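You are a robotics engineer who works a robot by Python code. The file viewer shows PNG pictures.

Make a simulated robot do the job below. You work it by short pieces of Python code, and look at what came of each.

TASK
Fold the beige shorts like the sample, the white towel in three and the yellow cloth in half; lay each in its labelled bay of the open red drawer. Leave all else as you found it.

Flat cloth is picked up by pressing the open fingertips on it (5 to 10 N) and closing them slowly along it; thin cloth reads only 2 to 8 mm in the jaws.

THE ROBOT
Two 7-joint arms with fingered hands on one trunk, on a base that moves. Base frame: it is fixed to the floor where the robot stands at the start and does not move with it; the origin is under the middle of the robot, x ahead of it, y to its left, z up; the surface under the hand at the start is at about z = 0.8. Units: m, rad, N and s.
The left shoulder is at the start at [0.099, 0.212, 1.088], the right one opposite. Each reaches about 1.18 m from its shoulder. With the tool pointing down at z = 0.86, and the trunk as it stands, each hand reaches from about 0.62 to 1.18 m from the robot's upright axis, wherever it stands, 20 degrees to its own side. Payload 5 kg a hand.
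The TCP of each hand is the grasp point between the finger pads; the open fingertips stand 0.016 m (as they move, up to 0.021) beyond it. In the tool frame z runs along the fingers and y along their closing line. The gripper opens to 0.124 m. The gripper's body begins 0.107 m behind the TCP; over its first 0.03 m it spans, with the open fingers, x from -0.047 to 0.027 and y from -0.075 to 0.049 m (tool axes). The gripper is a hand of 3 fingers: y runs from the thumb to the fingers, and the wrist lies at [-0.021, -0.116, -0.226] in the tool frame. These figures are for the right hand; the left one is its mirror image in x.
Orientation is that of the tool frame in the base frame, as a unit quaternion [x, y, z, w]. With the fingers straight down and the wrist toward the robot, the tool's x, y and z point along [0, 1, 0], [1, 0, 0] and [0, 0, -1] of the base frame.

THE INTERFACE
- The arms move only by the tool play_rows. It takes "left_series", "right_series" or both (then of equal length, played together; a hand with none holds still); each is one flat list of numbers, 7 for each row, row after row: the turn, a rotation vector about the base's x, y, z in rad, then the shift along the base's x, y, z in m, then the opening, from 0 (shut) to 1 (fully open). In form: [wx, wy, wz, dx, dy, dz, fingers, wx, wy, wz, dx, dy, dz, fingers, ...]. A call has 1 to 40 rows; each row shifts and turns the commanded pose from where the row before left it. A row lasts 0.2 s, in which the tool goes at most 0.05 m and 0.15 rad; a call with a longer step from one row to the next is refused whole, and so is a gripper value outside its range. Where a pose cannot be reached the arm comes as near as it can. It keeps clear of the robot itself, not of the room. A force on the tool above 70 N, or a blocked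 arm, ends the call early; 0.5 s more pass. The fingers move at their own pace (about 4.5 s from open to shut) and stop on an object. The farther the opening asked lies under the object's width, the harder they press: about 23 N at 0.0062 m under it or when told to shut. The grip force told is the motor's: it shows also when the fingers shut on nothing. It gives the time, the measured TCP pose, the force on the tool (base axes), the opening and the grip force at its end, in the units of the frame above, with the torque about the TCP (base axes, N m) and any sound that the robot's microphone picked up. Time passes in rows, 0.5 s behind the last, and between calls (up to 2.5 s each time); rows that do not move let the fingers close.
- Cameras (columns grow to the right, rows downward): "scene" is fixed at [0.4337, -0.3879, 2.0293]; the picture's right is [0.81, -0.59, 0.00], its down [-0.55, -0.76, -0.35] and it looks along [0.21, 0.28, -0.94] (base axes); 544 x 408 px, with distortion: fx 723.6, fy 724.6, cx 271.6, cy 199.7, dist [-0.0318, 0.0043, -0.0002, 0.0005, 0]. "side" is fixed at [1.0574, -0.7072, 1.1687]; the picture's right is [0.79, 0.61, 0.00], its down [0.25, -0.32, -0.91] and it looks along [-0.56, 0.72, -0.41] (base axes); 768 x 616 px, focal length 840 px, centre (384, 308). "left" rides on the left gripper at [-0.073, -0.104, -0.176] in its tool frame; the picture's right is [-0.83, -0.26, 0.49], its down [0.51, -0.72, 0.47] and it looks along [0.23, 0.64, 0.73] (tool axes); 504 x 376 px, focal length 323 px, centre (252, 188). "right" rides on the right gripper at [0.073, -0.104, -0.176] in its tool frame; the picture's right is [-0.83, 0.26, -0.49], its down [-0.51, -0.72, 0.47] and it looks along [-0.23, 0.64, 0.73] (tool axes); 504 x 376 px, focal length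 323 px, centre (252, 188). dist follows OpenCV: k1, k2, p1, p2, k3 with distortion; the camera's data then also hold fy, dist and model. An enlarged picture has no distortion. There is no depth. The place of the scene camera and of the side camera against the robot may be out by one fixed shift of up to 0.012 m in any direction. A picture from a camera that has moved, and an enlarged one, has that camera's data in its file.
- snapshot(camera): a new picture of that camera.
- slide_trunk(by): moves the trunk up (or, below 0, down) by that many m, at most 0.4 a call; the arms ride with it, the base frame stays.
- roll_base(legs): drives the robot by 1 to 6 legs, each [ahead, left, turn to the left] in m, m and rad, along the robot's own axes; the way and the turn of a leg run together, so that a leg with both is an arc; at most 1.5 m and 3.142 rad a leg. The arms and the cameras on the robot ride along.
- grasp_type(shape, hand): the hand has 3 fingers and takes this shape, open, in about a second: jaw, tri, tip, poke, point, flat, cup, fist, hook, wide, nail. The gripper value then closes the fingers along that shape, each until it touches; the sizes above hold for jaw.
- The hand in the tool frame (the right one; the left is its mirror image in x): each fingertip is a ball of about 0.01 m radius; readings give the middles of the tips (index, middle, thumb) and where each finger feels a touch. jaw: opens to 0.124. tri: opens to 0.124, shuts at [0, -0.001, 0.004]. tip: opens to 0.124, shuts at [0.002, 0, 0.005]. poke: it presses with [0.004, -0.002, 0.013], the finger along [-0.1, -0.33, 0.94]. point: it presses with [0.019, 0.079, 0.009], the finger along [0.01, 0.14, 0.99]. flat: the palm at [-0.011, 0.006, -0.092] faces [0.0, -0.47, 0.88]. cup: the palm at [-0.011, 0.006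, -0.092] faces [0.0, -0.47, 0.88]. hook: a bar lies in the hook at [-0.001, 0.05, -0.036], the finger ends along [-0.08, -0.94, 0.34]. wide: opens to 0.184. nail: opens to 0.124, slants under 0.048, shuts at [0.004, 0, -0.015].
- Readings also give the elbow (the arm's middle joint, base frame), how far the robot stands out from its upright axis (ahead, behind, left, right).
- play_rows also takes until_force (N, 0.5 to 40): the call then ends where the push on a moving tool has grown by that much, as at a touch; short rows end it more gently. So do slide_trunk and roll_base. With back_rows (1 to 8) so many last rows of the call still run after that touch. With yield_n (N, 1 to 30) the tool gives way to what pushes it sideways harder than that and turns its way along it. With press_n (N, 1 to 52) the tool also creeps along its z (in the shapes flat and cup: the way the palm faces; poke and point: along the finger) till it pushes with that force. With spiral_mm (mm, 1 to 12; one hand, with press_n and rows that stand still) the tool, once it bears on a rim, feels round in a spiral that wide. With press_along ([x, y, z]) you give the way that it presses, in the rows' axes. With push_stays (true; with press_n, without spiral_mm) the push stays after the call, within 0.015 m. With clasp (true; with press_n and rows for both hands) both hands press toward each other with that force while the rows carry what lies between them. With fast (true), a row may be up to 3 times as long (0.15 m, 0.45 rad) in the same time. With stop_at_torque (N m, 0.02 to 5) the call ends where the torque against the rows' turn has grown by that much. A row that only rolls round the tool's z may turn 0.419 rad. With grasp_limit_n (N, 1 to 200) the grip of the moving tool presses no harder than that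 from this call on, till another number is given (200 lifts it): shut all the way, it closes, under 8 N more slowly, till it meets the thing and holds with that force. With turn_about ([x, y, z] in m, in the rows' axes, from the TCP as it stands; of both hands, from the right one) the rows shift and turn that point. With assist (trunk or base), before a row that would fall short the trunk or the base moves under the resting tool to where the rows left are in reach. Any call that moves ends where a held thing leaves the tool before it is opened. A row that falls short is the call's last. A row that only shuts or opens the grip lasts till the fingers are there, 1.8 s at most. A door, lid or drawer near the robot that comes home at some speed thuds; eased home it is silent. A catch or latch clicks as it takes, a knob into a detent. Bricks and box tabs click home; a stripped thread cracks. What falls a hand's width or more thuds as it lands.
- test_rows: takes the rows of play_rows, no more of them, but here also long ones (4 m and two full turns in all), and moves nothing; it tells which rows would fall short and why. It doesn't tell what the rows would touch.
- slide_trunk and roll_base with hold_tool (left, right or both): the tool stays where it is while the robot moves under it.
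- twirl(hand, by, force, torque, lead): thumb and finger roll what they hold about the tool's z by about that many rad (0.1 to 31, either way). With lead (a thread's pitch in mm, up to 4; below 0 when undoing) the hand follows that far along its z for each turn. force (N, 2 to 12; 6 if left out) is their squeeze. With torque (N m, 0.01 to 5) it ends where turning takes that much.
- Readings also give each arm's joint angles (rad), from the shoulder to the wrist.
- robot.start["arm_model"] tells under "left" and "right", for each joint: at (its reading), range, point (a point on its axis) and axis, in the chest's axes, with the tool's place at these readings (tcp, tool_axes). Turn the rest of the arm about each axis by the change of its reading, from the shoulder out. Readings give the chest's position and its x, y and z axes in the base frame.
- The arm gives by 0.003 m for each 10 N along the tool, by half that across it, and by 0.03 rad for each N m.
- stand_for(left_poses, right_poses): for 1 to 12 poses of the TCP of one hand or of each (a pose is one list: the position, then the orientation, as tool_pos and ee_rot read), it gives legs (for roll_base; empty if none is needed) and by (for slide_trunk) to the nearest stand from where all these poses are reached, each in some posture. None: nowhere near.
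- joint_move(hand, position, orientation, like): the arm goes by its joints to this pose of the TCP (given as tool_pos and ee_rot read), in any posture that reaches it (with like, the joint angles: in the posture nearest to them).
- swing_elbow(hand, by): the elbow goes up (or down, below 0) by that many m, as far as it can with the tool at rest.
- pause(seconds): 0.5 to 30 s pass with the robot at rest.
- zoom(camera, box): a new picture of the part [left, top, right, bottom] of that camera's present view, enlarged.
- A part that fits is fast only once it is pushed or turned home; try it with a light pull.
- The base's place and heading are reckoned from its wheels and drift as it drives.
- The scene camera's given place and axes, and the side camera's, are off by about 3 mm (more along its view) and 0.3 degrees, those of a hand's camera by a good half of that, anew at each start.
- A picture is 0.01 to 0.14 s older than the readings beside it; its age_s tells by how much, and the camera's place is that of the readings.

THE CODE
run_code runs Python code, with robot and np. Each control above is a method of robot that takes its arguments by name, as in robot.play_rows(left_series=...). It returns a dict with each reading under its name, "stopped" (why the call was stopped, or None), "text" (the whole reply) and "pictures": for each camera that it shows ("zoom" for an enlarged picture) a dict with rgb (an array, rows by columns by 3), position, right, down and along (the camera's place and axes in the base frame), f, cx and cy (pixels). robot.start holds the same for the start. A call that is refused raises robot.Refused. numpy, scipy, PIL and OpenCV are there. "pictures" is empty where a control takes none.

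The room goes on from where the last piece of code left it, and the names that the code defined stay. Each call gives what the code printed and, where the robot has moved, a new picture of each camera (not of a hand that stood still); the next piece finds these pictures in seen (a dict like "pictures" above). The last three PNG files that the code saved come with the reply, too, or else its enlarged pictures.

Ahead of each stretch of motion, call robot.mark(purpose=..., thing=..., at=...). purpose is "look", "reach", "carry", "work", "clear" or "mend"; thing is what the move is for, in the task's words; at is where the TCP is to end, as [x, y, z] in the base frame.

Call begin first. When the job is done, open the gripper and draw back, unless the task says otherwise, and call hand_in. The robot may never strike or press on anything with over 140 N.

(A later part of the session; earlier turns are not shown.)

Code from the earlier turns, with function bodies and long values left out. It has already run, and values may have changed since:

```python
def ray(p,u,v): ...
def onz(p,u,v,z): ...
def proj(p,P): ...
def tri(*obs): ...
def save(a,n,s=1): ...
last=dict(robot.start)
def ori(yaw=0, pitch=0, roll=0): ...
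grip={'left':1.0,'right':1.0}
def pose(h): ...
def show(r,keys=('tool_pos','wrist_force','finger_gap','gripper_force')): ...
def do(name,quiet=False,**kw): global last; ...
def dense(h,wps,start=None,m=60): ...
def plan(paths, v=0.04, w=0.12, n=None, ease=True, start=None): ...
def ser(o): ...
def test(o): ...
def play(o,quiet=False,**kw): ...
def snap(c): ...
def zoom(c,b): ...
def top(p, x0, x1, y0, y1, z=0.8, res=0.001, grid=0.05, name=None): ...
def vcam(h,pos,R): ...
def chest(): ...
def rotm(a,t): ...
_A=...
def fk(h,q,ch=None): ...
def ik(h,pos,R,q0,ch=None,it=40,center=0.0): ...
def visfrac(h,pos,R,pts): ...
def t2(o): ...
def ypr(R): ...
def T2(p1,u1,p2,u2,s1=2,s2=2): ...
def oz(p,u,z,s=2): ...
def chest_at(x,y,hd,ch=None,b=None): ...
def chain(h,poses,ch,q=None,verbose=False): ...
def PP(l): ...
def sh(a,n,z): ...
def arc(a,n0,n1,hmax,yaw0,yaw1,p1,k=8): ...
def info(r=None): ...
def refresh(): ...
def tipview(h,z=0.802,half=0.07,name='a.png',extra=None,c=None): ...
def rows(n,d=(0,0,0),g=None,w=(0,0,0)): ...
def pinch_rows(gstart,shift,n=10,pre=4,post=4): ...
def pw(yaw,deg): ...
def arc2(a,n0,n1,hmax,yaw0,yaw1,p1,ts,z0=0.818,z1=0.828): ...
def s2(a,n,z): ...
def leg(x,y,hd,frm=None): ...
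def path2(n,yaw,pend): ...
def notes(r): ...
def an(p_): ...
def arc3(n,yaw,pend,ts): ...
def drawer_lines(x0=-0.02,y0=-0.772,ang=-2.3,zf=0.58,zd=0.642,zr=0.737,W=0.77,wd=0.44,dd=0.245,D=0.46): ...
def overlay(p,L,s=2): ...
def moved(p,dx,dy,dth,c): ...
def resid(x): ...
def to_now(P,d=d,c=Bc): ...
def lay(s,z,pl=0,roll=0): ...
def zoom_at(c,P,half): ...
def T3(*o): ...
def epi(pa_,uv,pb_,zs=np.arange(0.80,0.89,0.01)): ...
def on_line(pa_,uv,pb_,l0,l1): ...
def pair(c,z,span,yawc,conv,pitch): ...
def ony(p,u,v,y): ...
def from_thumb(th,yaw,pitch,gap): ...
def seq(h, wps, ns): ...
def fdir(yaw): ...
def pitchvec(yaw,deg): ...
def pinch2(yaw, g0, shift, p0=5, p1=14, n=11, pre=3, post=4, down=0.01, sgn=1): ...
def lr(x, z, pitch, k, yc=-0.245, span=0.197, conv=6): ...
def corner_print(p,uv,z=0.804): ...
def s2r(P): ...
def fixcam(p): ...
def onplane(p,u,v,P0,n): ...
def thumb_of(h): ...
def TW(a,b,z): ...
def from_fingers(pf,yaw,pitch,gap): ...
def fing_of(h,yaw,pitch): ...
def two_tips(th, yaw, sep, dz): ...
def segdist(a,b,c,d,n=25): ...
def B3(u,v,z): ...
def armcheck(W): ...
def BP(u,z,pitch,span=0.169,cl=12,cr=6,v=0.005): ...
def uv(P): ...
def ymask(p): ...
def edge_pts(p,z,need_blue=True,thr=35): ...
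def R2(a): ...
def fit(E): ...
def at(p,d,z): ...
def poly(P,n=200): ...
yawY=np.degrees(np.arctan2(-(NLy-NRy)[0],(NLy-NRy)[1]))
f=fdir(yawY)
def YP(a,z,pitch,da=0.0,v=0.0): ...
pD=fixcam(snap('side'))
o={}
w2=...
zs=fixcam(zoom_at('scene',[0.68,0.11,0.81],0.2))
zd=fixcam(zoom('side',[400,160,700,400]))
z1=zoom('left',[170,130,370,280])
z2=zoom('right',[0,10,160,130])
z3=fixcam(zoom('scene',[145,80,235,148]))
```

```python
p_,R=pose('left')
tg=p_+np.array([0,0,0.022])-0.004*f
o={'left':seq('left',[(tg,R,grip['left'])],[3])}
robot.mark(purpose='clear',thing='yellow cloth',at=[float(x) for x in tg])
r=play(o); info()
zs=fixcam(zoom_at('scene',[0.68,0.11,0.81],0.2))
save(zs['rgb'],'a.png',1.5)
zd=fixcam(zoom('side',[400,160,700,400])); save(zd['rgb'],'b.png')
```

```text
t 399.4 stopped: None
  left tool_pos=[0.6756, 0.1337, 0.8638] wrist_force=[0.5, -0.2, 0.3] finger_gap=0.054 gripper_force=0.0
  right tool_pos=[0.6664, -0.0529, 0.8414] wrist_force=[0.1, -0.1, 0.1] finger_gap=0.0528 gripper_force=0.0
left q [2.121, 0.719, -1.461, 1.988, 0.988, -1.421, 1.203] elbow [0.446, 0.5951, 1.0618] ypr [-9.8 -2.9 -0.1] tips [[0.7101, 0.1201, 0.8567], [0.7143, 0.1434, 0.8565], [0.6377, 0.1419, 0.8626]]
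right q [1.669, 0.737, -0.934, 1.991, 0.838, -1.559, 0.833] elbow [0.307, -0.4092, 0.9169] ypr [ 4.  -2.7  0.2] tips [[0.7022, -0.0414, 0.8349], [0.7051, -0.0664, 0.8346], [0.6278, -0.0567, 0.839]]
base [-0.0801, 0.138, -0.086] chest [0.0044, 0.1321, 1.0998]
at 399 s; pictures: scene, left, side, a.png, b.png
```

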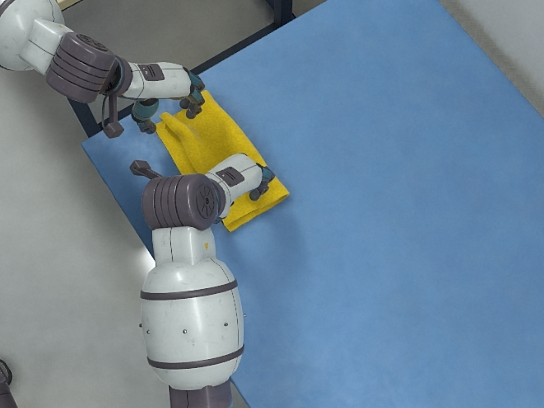

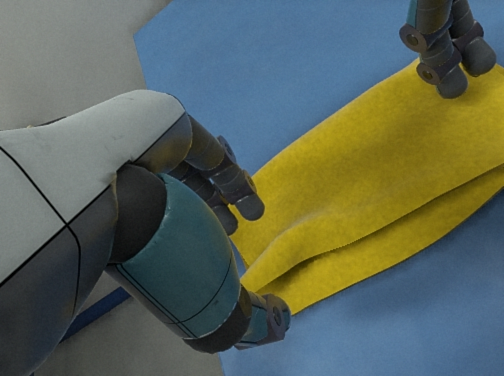

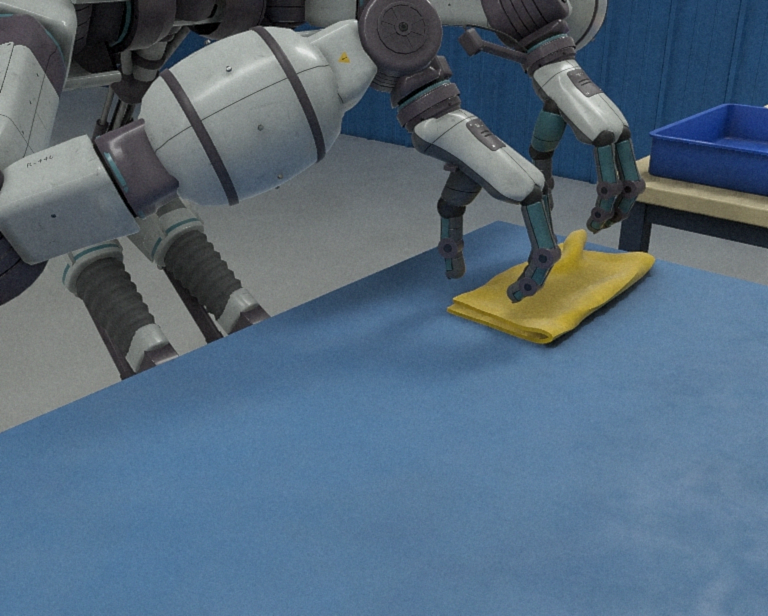

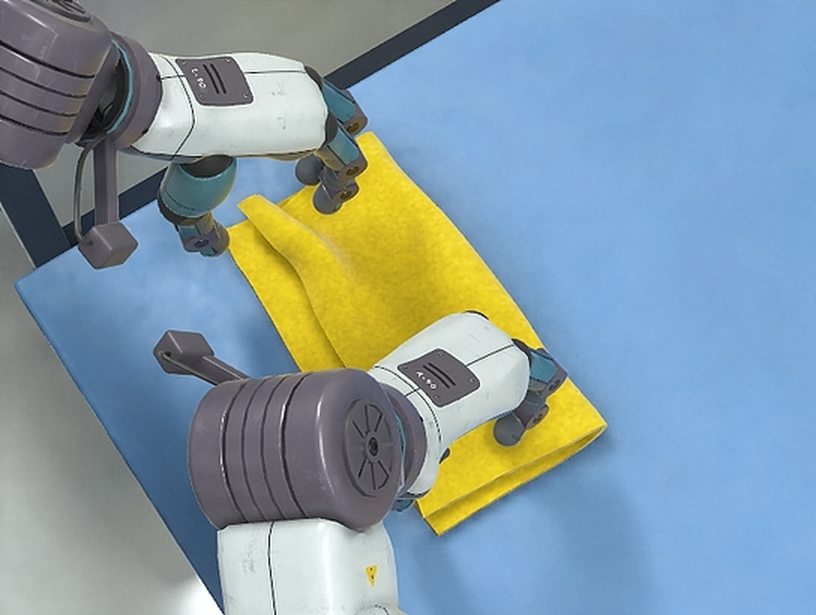

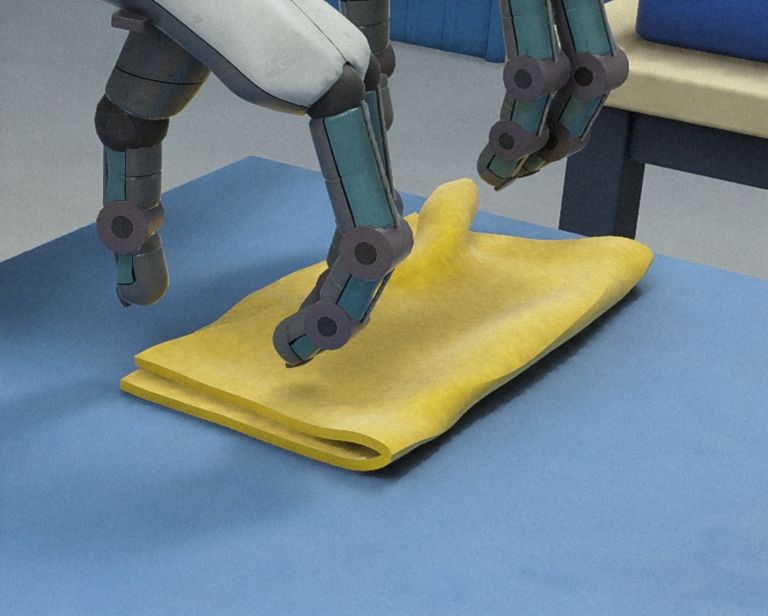

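```python
z1=zoom('left',[210,180,390,315]); save(z1['rgb'],'a.png',1.6)
z2=zoom('right',[0,0,160,120]); save(z2['rgb'],'b.png',1.6)
z3=fixcam(zoom('scene',[145,85,235,153])); save(z3['rgb'],'c.png',1.6)
```

```text
at 399 s; pictures: a.png, b.png, c.png
```

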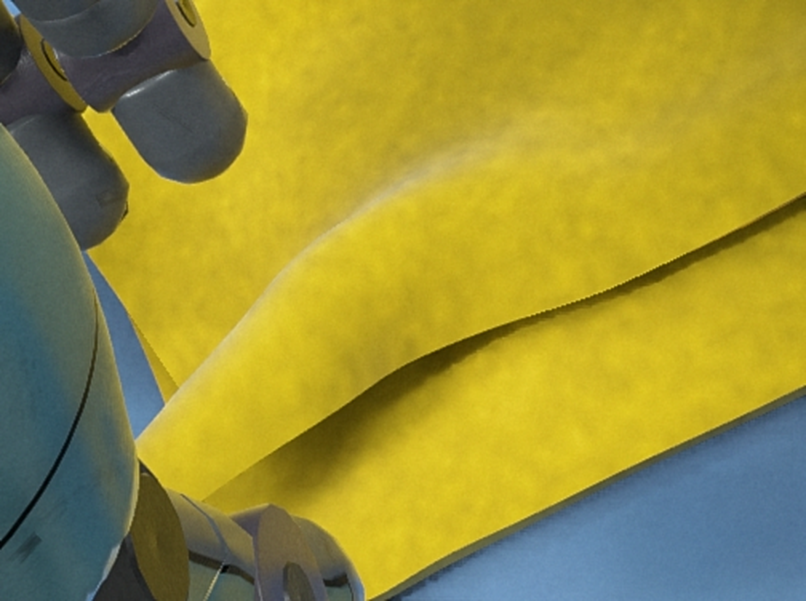

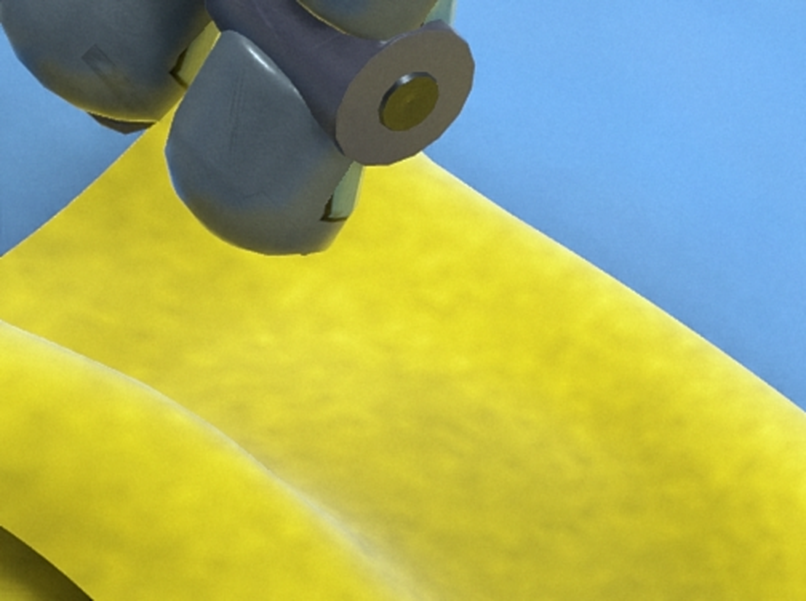

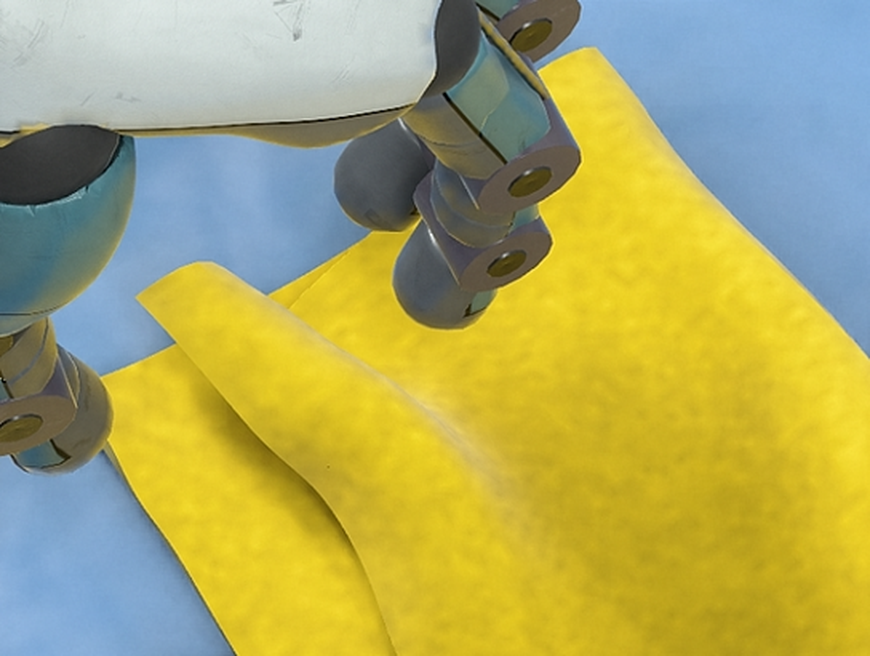

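```python
pl=snap('left'); pr=snap('right')
a=top(pl,0.6,0.81,-0.12,0.22,z=0.808,res=0.0005,grid=0.02)
b=top(pr,0.6,0.81,-0.12,0.22,z=0.808,res=0.0005,grid=0.02)
zs=fixcam(zoom_at('scene',[0.68,0.11,0.81],0.2))
c=top(zs,0.6,0.81,-0.12,0.22,z=0.808,res=0.0005,grid=0.02)
save(np.vstack([a,b,c]),'a.png')
print(tri((z3,205/1.6,262/1.6),(zd,472,180)))
for z in (0.81,0.82,0.83,0.84): print(z,onz(z3,137/1.6,297/1.6,z).round(3),onz(z3,205/1.6,262/1.6,z).round(3))
print(onz(z3,100/1.6,378/1.6,0.805))
```

```text
(array([0.6843, 0.1671, 0.8305]), [0.0006863880730545079, 0.0006863880730546465])
0.81 [0.673 0.179 0.81 ] [0.688 0.177 0.81 ]
0.82 [0.671 0.174 0.82 ] [0.686 0.172 0.82 ]
0.83 [0.669 0.169 0.83 ] [0.684 0.167 0.83 ]
0.84 [0.667 0.164 0.84 ] [0.682 0.162 0.84 ]
[0.6579 0.172  0.805 ]
at 399 s; pictures: a.png
```

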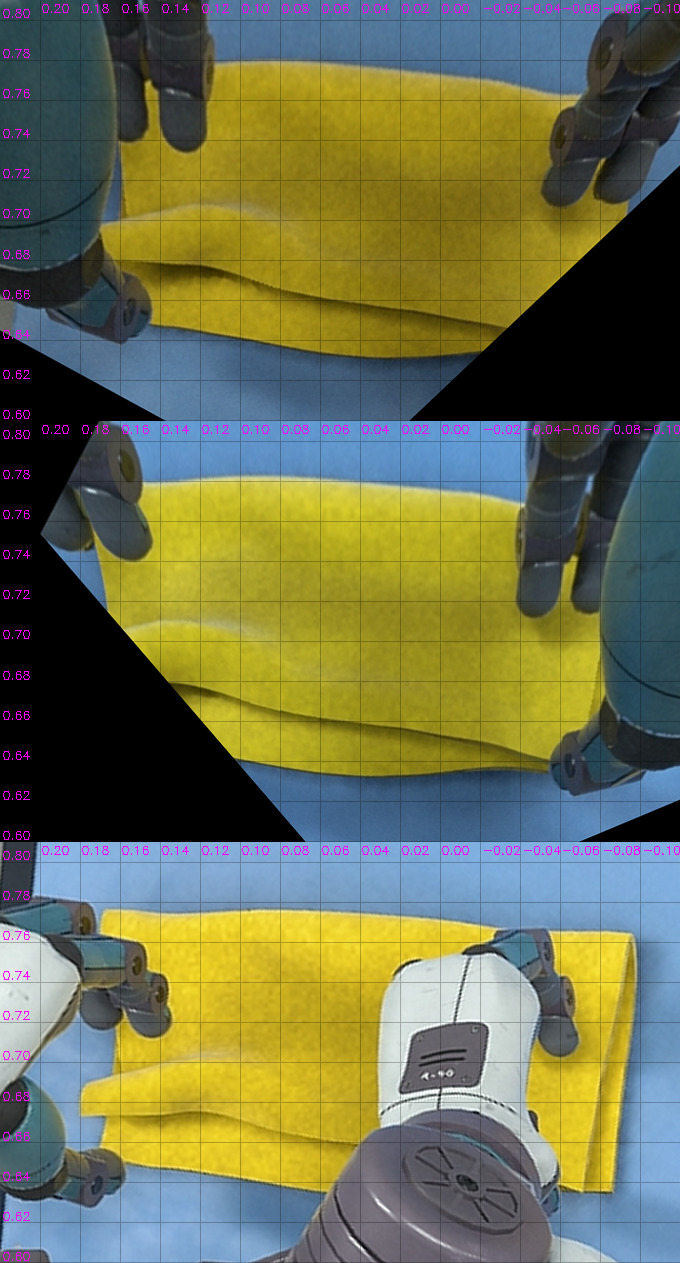

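```python
ywl=yawY-7; ywr=yawY+7; gp=0.054
w=[from_fingers(np.array([0.705,0.143,0.838]),ywl,-3,gp),
   from_fingers(np.array([0.682,0.146,0.829]),ywl,-3,gp),
   from_fingers(np.array([0.662,0.148,0.823]),ywl,-3,gp)]
o={'left':seq('left',w,[2,3,3])}
print(t2(o))
robot.mark(purpose='work',thing='yellow cloth',at=[float(x) for x in w[-1][0]])
r=play(o); info()
zs=fixcam(zoom_at('scene',[0.68,0.11,0.81],0.2))
save(zs['rgb'],'a.png',1.5)
zd=fixcam(zoom('side',[400,160,700,400])); save(zd['rgb'],'b.png')
```

```text
every row is in reach
t 401.4 stopped: None
  left tool_pos=[0.6265, 0.1541, 0.8293] wrist_force=[0.8, -0.1, 0.1] finger_gap=0.054 gripper_force=0.0
  right tool_pos=[0.6664, -0.0533, 0.8414] wrist_force=[0.1, 0.0, -0.1] finger_gap=0.0528 gripper_force=0.0
left q [2.089, 0.792, -1.501, 2.126, 0.934, -1.417, 1.272] elbow [0.426, 0.6241, 1.049] ypr [-10.4  -3.1   0.2] tips [[0.6601, 0.1403, 0.8218], [0.6653, 0.1635, 0.822], [0.5893, 0.1607, 0.827]]
right q [1.67, 0.737, -0.934, 1.993, 0.84, -1.56, 0.833] elbow [0.307, -0.4089, 0.9161] ypr [ 4.  -2.7  0.2] tips [[0.7022, -0.0418, 0.8349], [0.7051, -0.0668, 0.8346], [0.6278, -0.0571, 0.839]]
base [-0.0801, 0.138, -0.086] chest [0.0048, 0.1322, 1.0988]
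at 401 s; pictures: scene, left, side, a.png, b.png
```

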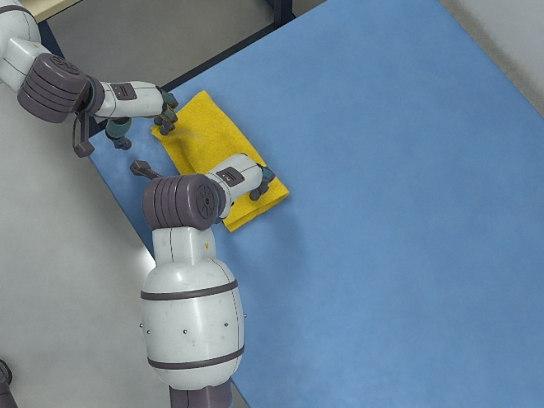

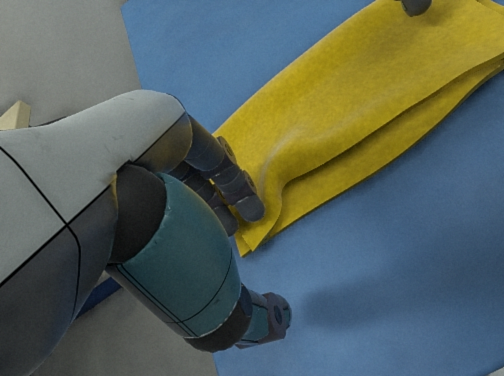

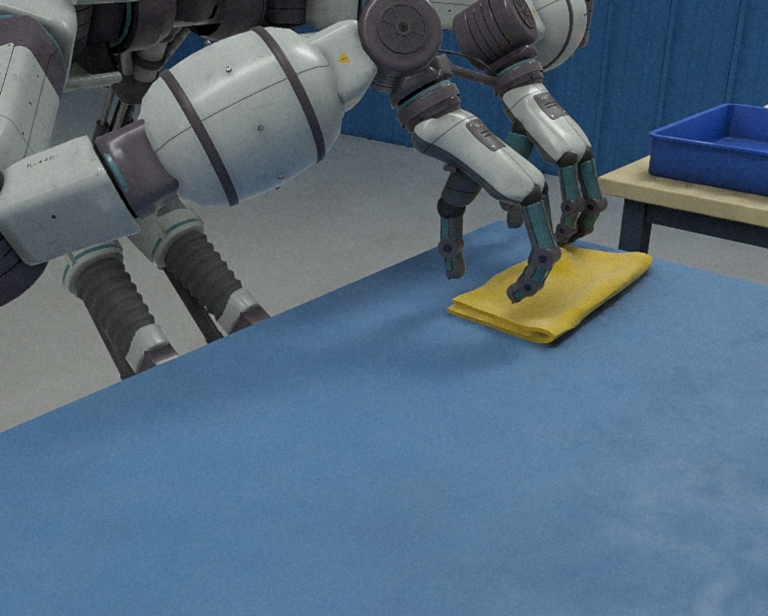

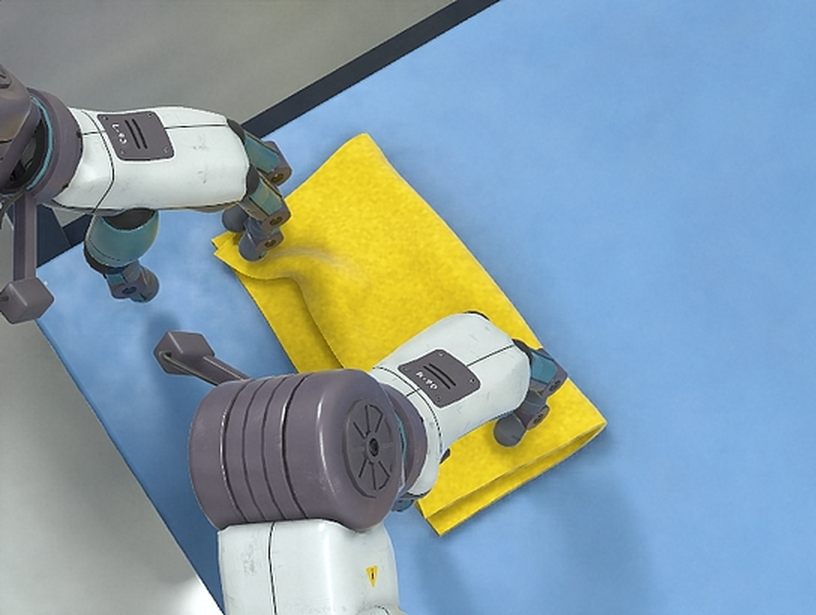

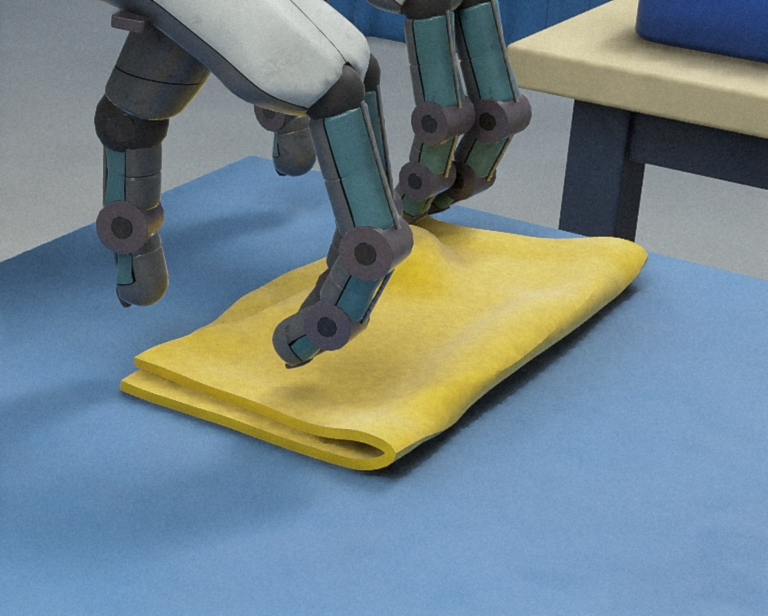

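```python
w=[from_fingers(np.array([0.662,0.147,0.838]),ywl,-2,gp),
   from_fingers(np.array([0.695,0.128,0.848]),ywl,4,gp)]
o={'left':seq('left',w,[2,3])}
robot.mark(purpose='reach',thing='yellow cloth',at=[float(x) for x in w[-1][0]])
r=play(o); info()
pl=snap('left'); pr=snap('right')
a=top(pl,0.6,0.81,-0.12,0.22,z=0.808,res=0.0005,grid=0.02)
b=top(pr,0.6,0.81,-0.12,0.22,z=0.808,res=0.0005,grid=0.02)
zs=fixcam(zoom_at('scene',[0.68,0.11,0.81],0.2))
c=top(zs,0.6,0.81,-0.12,0.22,z=0.808,res=0.0005,grid=0.02)
save(np.vstack([a,b,c]),'a.png')
zd=fixcam(zoom('side',[400,160,700,400])); save(zd['rgb'],'b.png')
```

```text
t 402.8 stopped: None
  left tool_pos=[0.6603, 0.1337, 0.85] wrist_force=[0.6, -0.4, 0.3] finger_gap=0.054 gripper_force=0.2
  right tool_pos=[0.6667, -0.0534, 0.8412] wrist_force=[0.0, 0.1, 0.0] finger_gap=0.0528 gripper_force=0.2
left q [2.1, 0.756, -1.501, 2.1, 0.817, -1.396, 1.309] elbow [0.436, 0.6089, 1.0532] ypr [-9.7  4.1  0.1] tips [[0.6947, 0.1202, 0.8471], [0.6996, 0.1434, 0.8473], [0.6236, 0.1398, 0.843]]
right q [1.669, 0.737, -0.934, 1.991, 0.838, -1.56, 0.833] elbow [0.3071, -0.409, 0.9169] ypr [ 4.  -2.7  0.2] tips [[0.7025, -0.0419, 0.8347], [0.7054, -0.0669, 0.8344], [0.6281, -0.0572, 0.8388]]
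base [-0.0801, 0.138, -0.086] chest [0.0049, 0.1318, 1.0998]
at 403 s; pictures: scene, left, side, a.png, b.png
```

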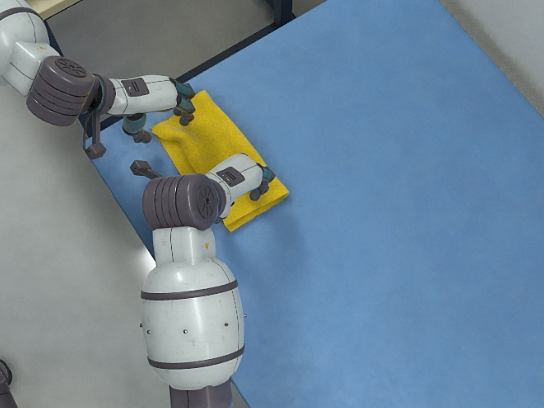

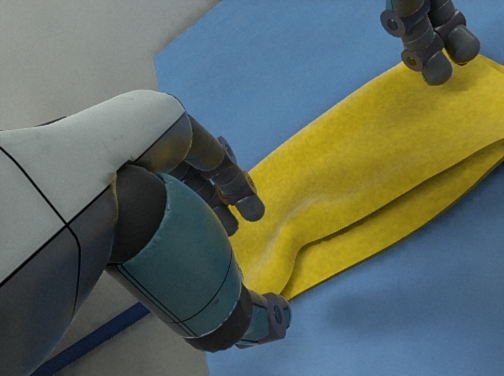

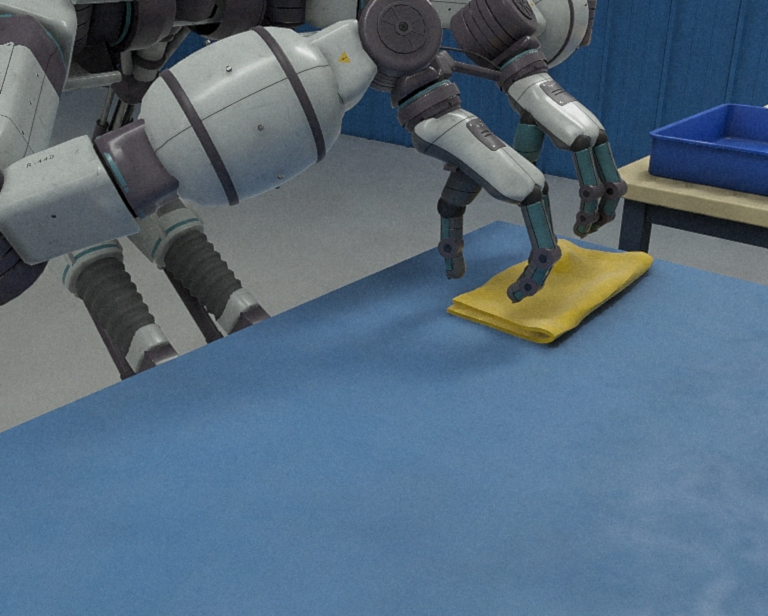

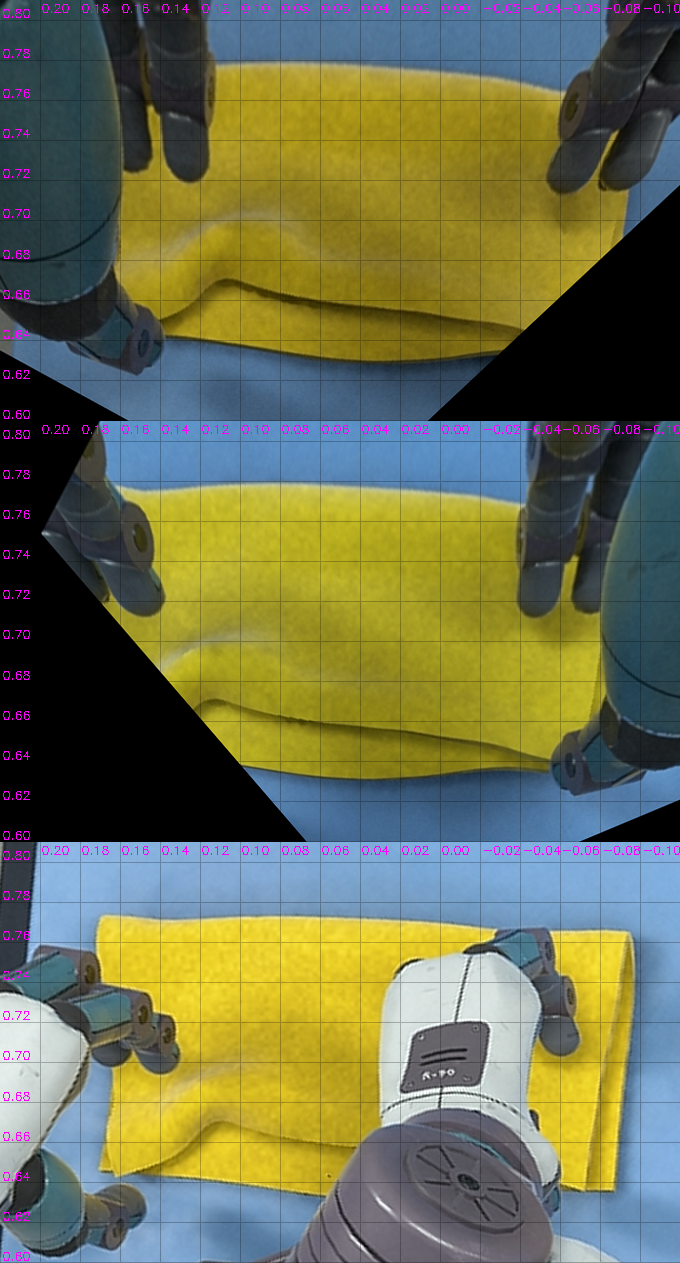

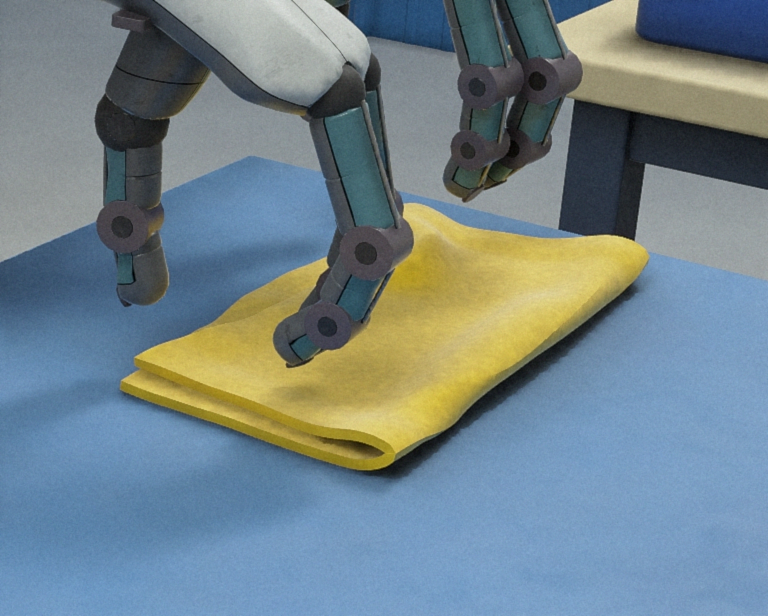

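```python
z1=zoom('left',[250,165,430,300]); save(z1['rgb'],'a.png',1.6)
z2=zoom('right',[0,40,200,190]); save(z2['rgb'],'b.png',1.6)
z3=fixcam(zoom('side',[510,220,600,290])); save(z3['rgb'],'c.png')
```

```text
at 403 s; pictures: a.png, b.png, c.png
```

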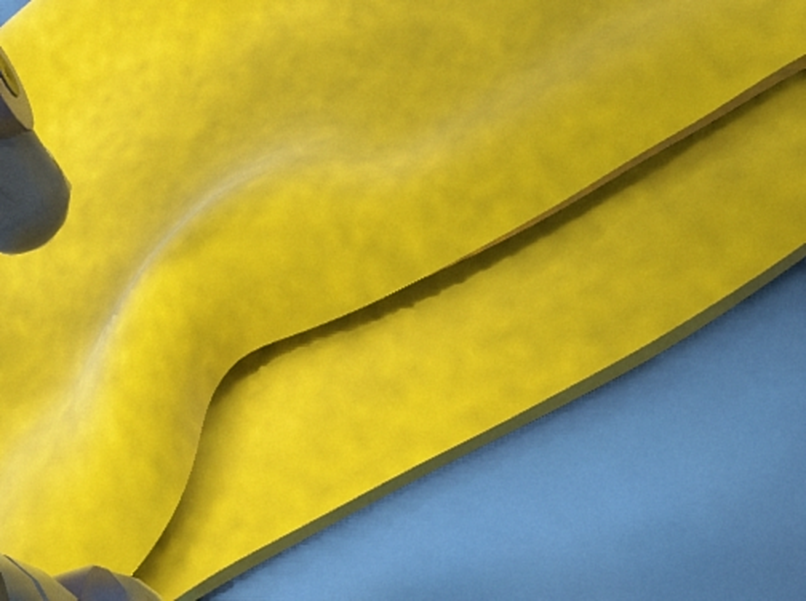

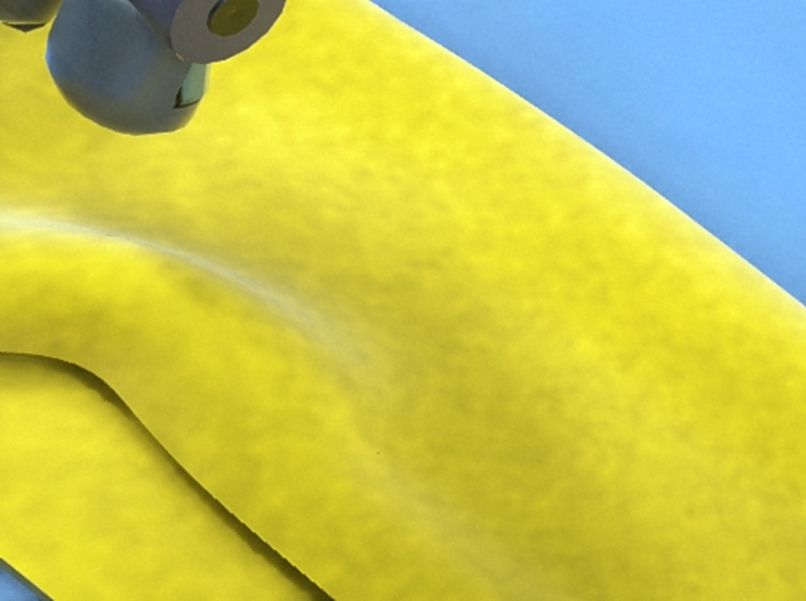

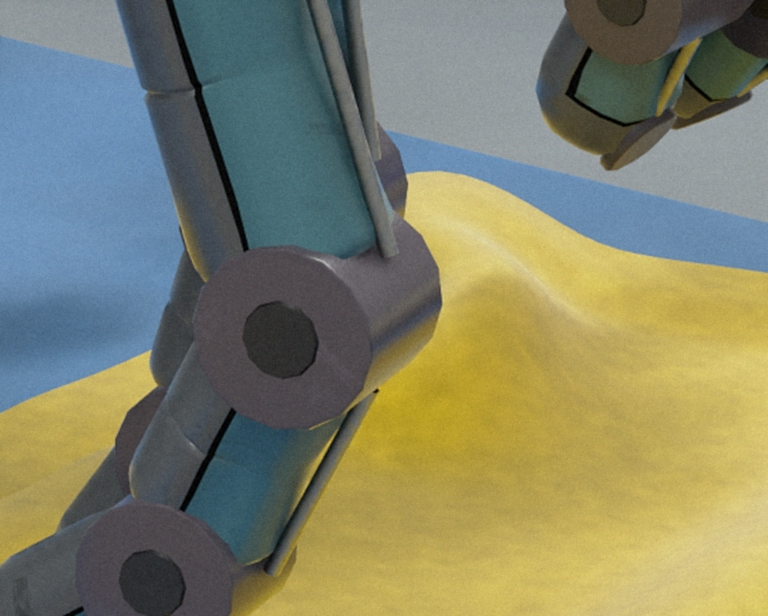

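```python
yawF=-1.7; fF=fdir(yawF); ywl=yawF-7; ywr=yawF+7
gp=0.054; p0=6
thL=np.array([0.717,0.127,0.830]); thR=np.array([0.713,-0.046,0.830])
wl=from_thumb(thL,ywl,-p0,gp); wr=from_thumb(thR,ywr,-p0,gp)
print(wl[0],wr[0],wl[0]+wl[1].apply([0,gp/2+0.0105,0.005]))
o=plan({'left':[(wl[0]+[-0.02,0,0.016],wl[1],wl[2]),wl],'right':[(wr[0]+[-0.02,0,0.014],wr[1],wr[2]),wr]},v=0.025,w=0.08)
print(len(o['left']),t2(o))
pn={h:pinch2(yw,gp/0.124,-0.022*fdir(yw),p0=p0,p1=14,sgn=-1) for h,yw in (('left',ywl),('right',ywr))}
print(t2({h:np.vstack([o[h],pn[h],rows(3,(0,0,0.12),0)]) for h in o}))
print(_A['right']['lo'],_A['right']['hi'])
for h,w_,yw in (('left',wl,ywl),('right',wr,ywr)):
    print(ik(h,w_[0]-[0.022,0,0.012],ori(yw,-14),last[h+'_joint angles'])[:3])
```

```text
[0.7542 0.1213 0.8298] [ 0.7505 -0.0425  0.8298] [0.7906 0.1157 0.8209]
6 every row is in reach
every row is in reach
[-1.1519 -0.4014 -2.5656  0.0349 -2.8623 -2.0071 -3.002 ] [2.9671 2.5656 2.5656 2.5133 2.8623 2.0071 3.002 ]
(array([ 2.1248,  0.6003, -1.5166,  1.6847,  1.1645, -1.3818,  1.0495]), np.float64(1.4980131882647447e-06), 0.6252978453555702)
(array([ 1.7568,  0.5876, -0.9838,  1.6699,  0.9541, -1.6061,  0.679 ]), np.float64(0.00017180222158395464), 0.4009913133001326)
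at 403 s; pictures: scene, side
```

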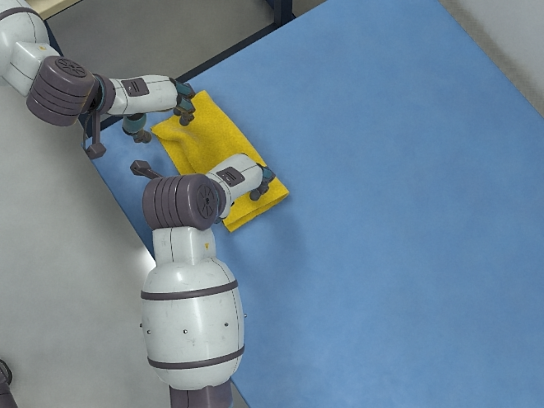

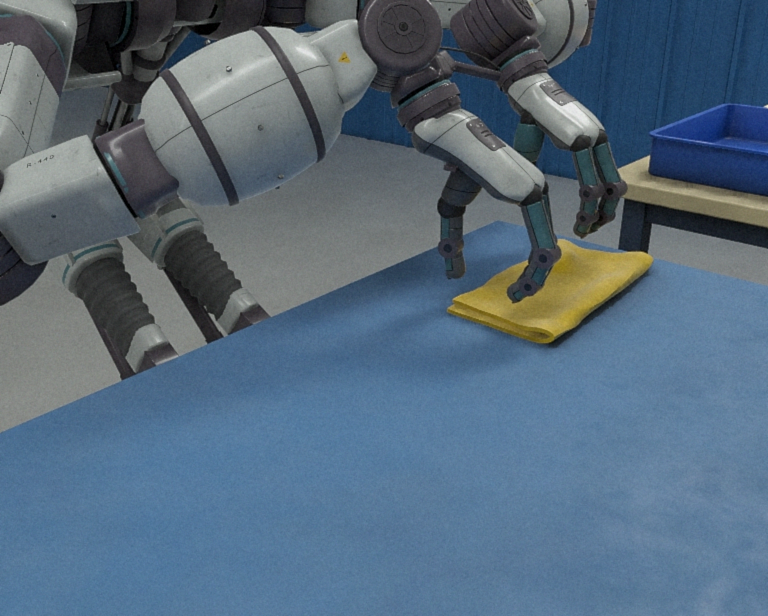

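```python
o=plan({'left':[(wl[0]+[-0.015,0,0.018],wl[1],wl[2]),wl],'right':[(wr[0]+[-0.015,0,0.018],wr[1],wr[2]),wr]},v=0.022,w=0.08)
robot.mark(purpose='reach',thing='yellow cloth',at=[float(x) for x in wr[0]])
r=play(o); info()
a=tipview('left',z=0.808,half=0.08,name=None); b=tipview('right',z=0.808,half=0.08,name=None)
save(np.hstack([a,b]),'a.png')
zd=fixcam(zoom('side',[420,160,720,400])); save(zd['rgb'],'b.png')
```

```text
t 404.6 stopped: None
  left tool_pos=[0.7543, 0.1218, 0.8301] wrist_force=[0.6, -0.2, 0.3] finger_gap=0.054 gripper_force=0.0
  right tool_pos=[0.7507, -0.043, 0.8298] wrist_force=[0.2, 0.2, 0.1] finger_gap=0.0538 gripper_force=0.2
left q [2.103, 0.621, -1.482, 1.723, 1.03, -1.339, 1.077] elbow [0.4691, 0.5532, 1.0499] ypr [-8.9 -6.1 -0.2] tips [[0.7878, 0.1089, 0.8209], [0.7924, 0.1322, 0.8208], [0.7169, 0.1275, 0.8298]]
right q [1.745, 0.602, -0.97, 1.707, 0.864, -1.518, 0.689] elbow [0.3571, -0.3601, 0.9249] ypr [ 5.2 -6.1 -0.3] tips [[0.7858, -0.0308, 0.8211], [0.788, -0.0552, 0.8212], [0.713, -0.0464, 0.83]]
base [-0.0801, 0.138, -0.086] chest [0.005, 0.1321, 1.099]
at 405 s; pictures: scene, right, left, side, a.png, b.png
```

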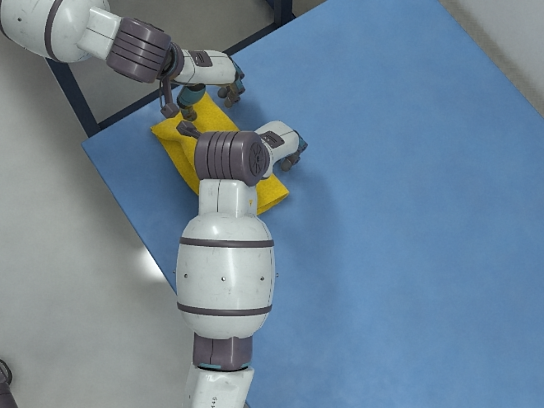

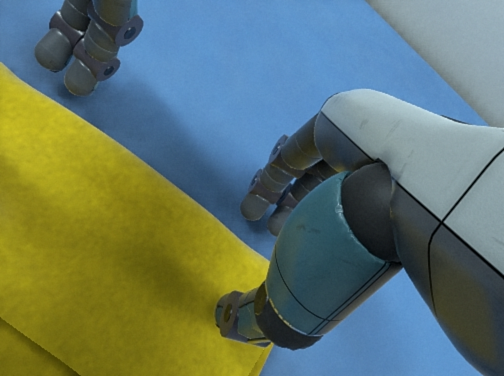

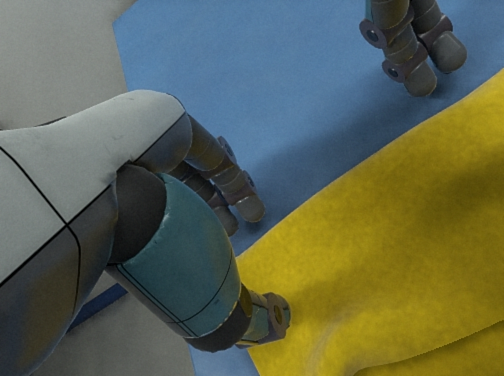

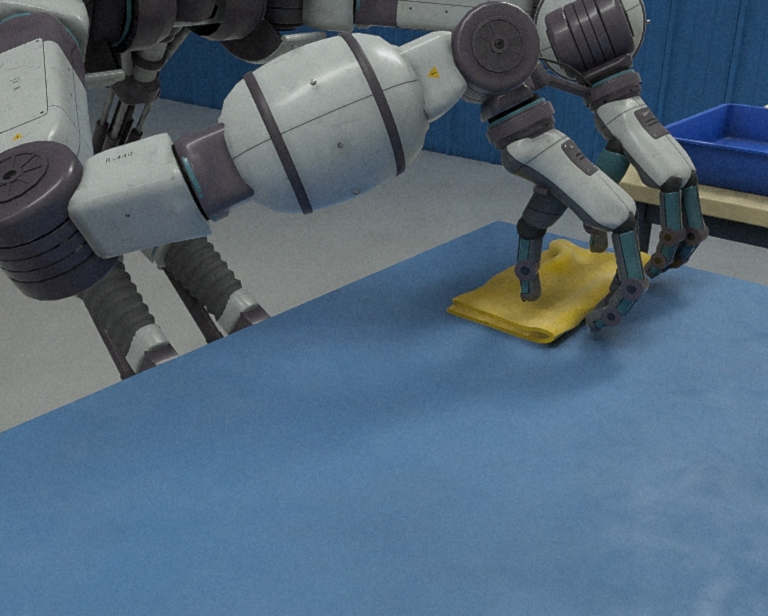

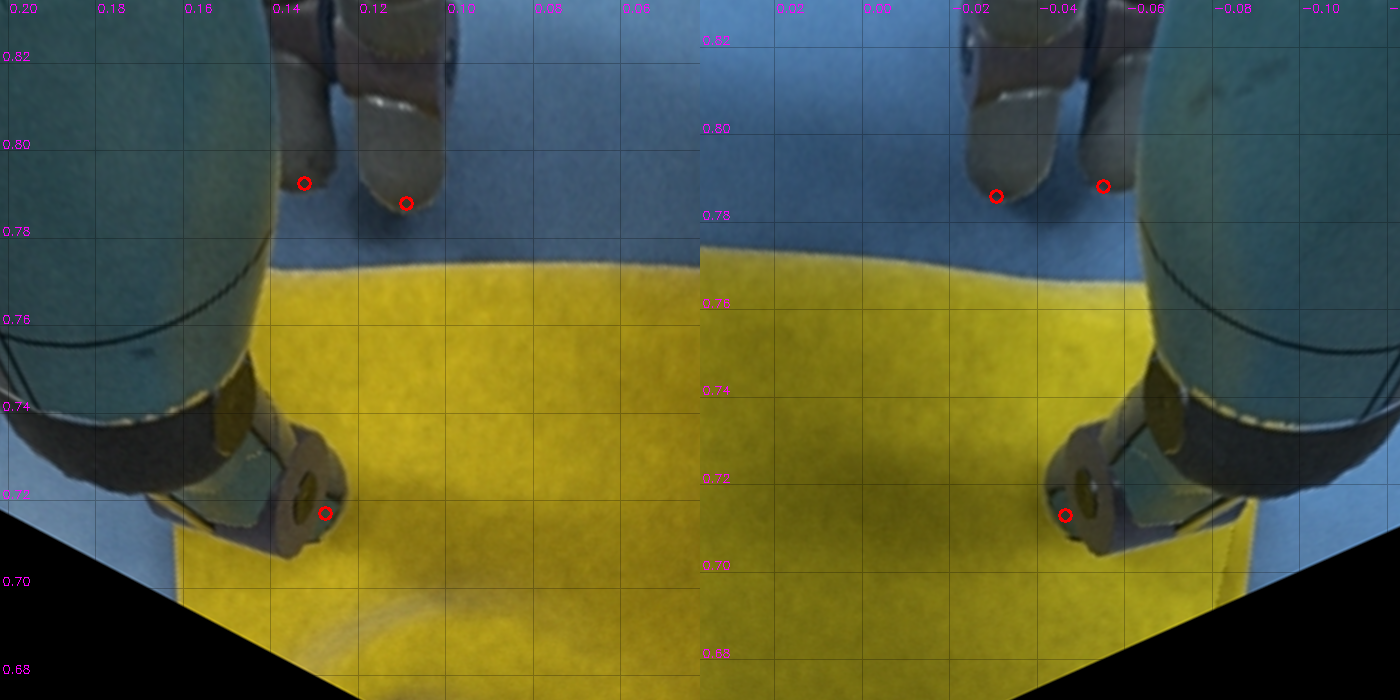

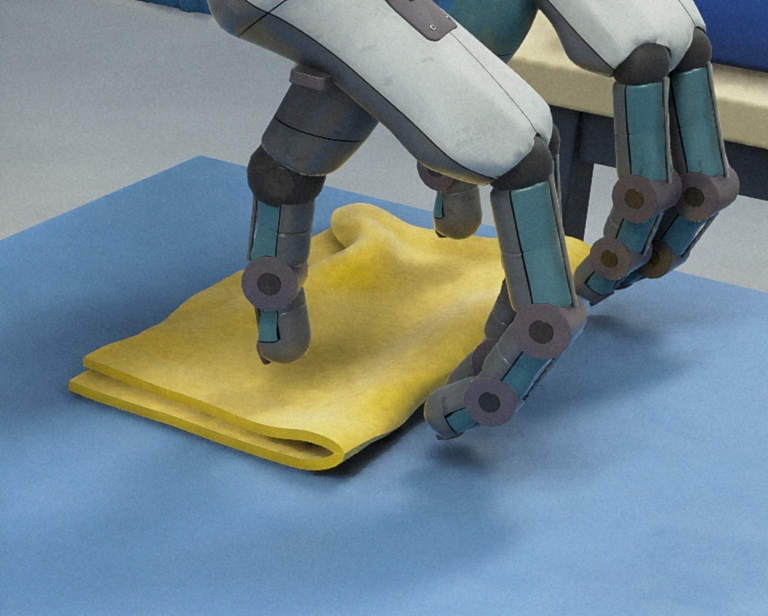

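```python
pn={h:pinch2(yw,gp/0.124,-0.019*fdir(yw),p0=p0,p1=13,sgn=-1) for h,yw in (('left',ywl),('right',ywr))}
robot.mark(purpose='reach',thing='yellow cloth',at=[0.732,-0.045,0.818])
r=play(pn,press_n=9); info()
zd=fixcam(zoom('side',[420,160,720,400])); save(zd['rgb'],'b.png')
z1=zoom('left',[170,130,410,310]); z2=zoom('right',[94,130,334,310]); save(np.hstack([z1['rgb'],z2['rgb']]),'a.png',1.4)
```

```text
t 409.1 stopped: None
  left tool_pos=[0.735, 0.1241, 0.8165] wrist_force=[3.7, -1.5, 8.2] finger_gap=0.011 gripper_force=22.9
  right tool_pos=[0.7312, -0.0434, 0.8171] wrist_force=[2.0, 2.8, 8.9] finger_gap=0.0101 gripper_force=23.0
left q [2.084, 0.609, -1.466, 1.695, 1.119, -1.393, 1.045] elbow [0.47, 0.5482, 1.0421] ypr [ -8.6 -12.6  -0.5] tips [[0.7469, 0.1142, 0.8098], [0.7486, 0.1385, 0.8103], [0.723, 0.1238, 0.8165]]
right q [1.744, 0.588, -0.969, 1.674, 0.934, -1.595, 0.675] elbow [0.36, -0.3541, 0.9219] ypr [  5.2 -12.8   0.2] tips [[0.7435, -0.034, 0.8098], [0.7447, -0.0585, 0.8108], [0.7222, -0.0424, 0.8177]]
base [-0.0801, 0.138, -0.086] chest [0.0039, 0.1323, 1.0988]
at 409 s; pictures: scene, right, left, side, b.png, a.png
```

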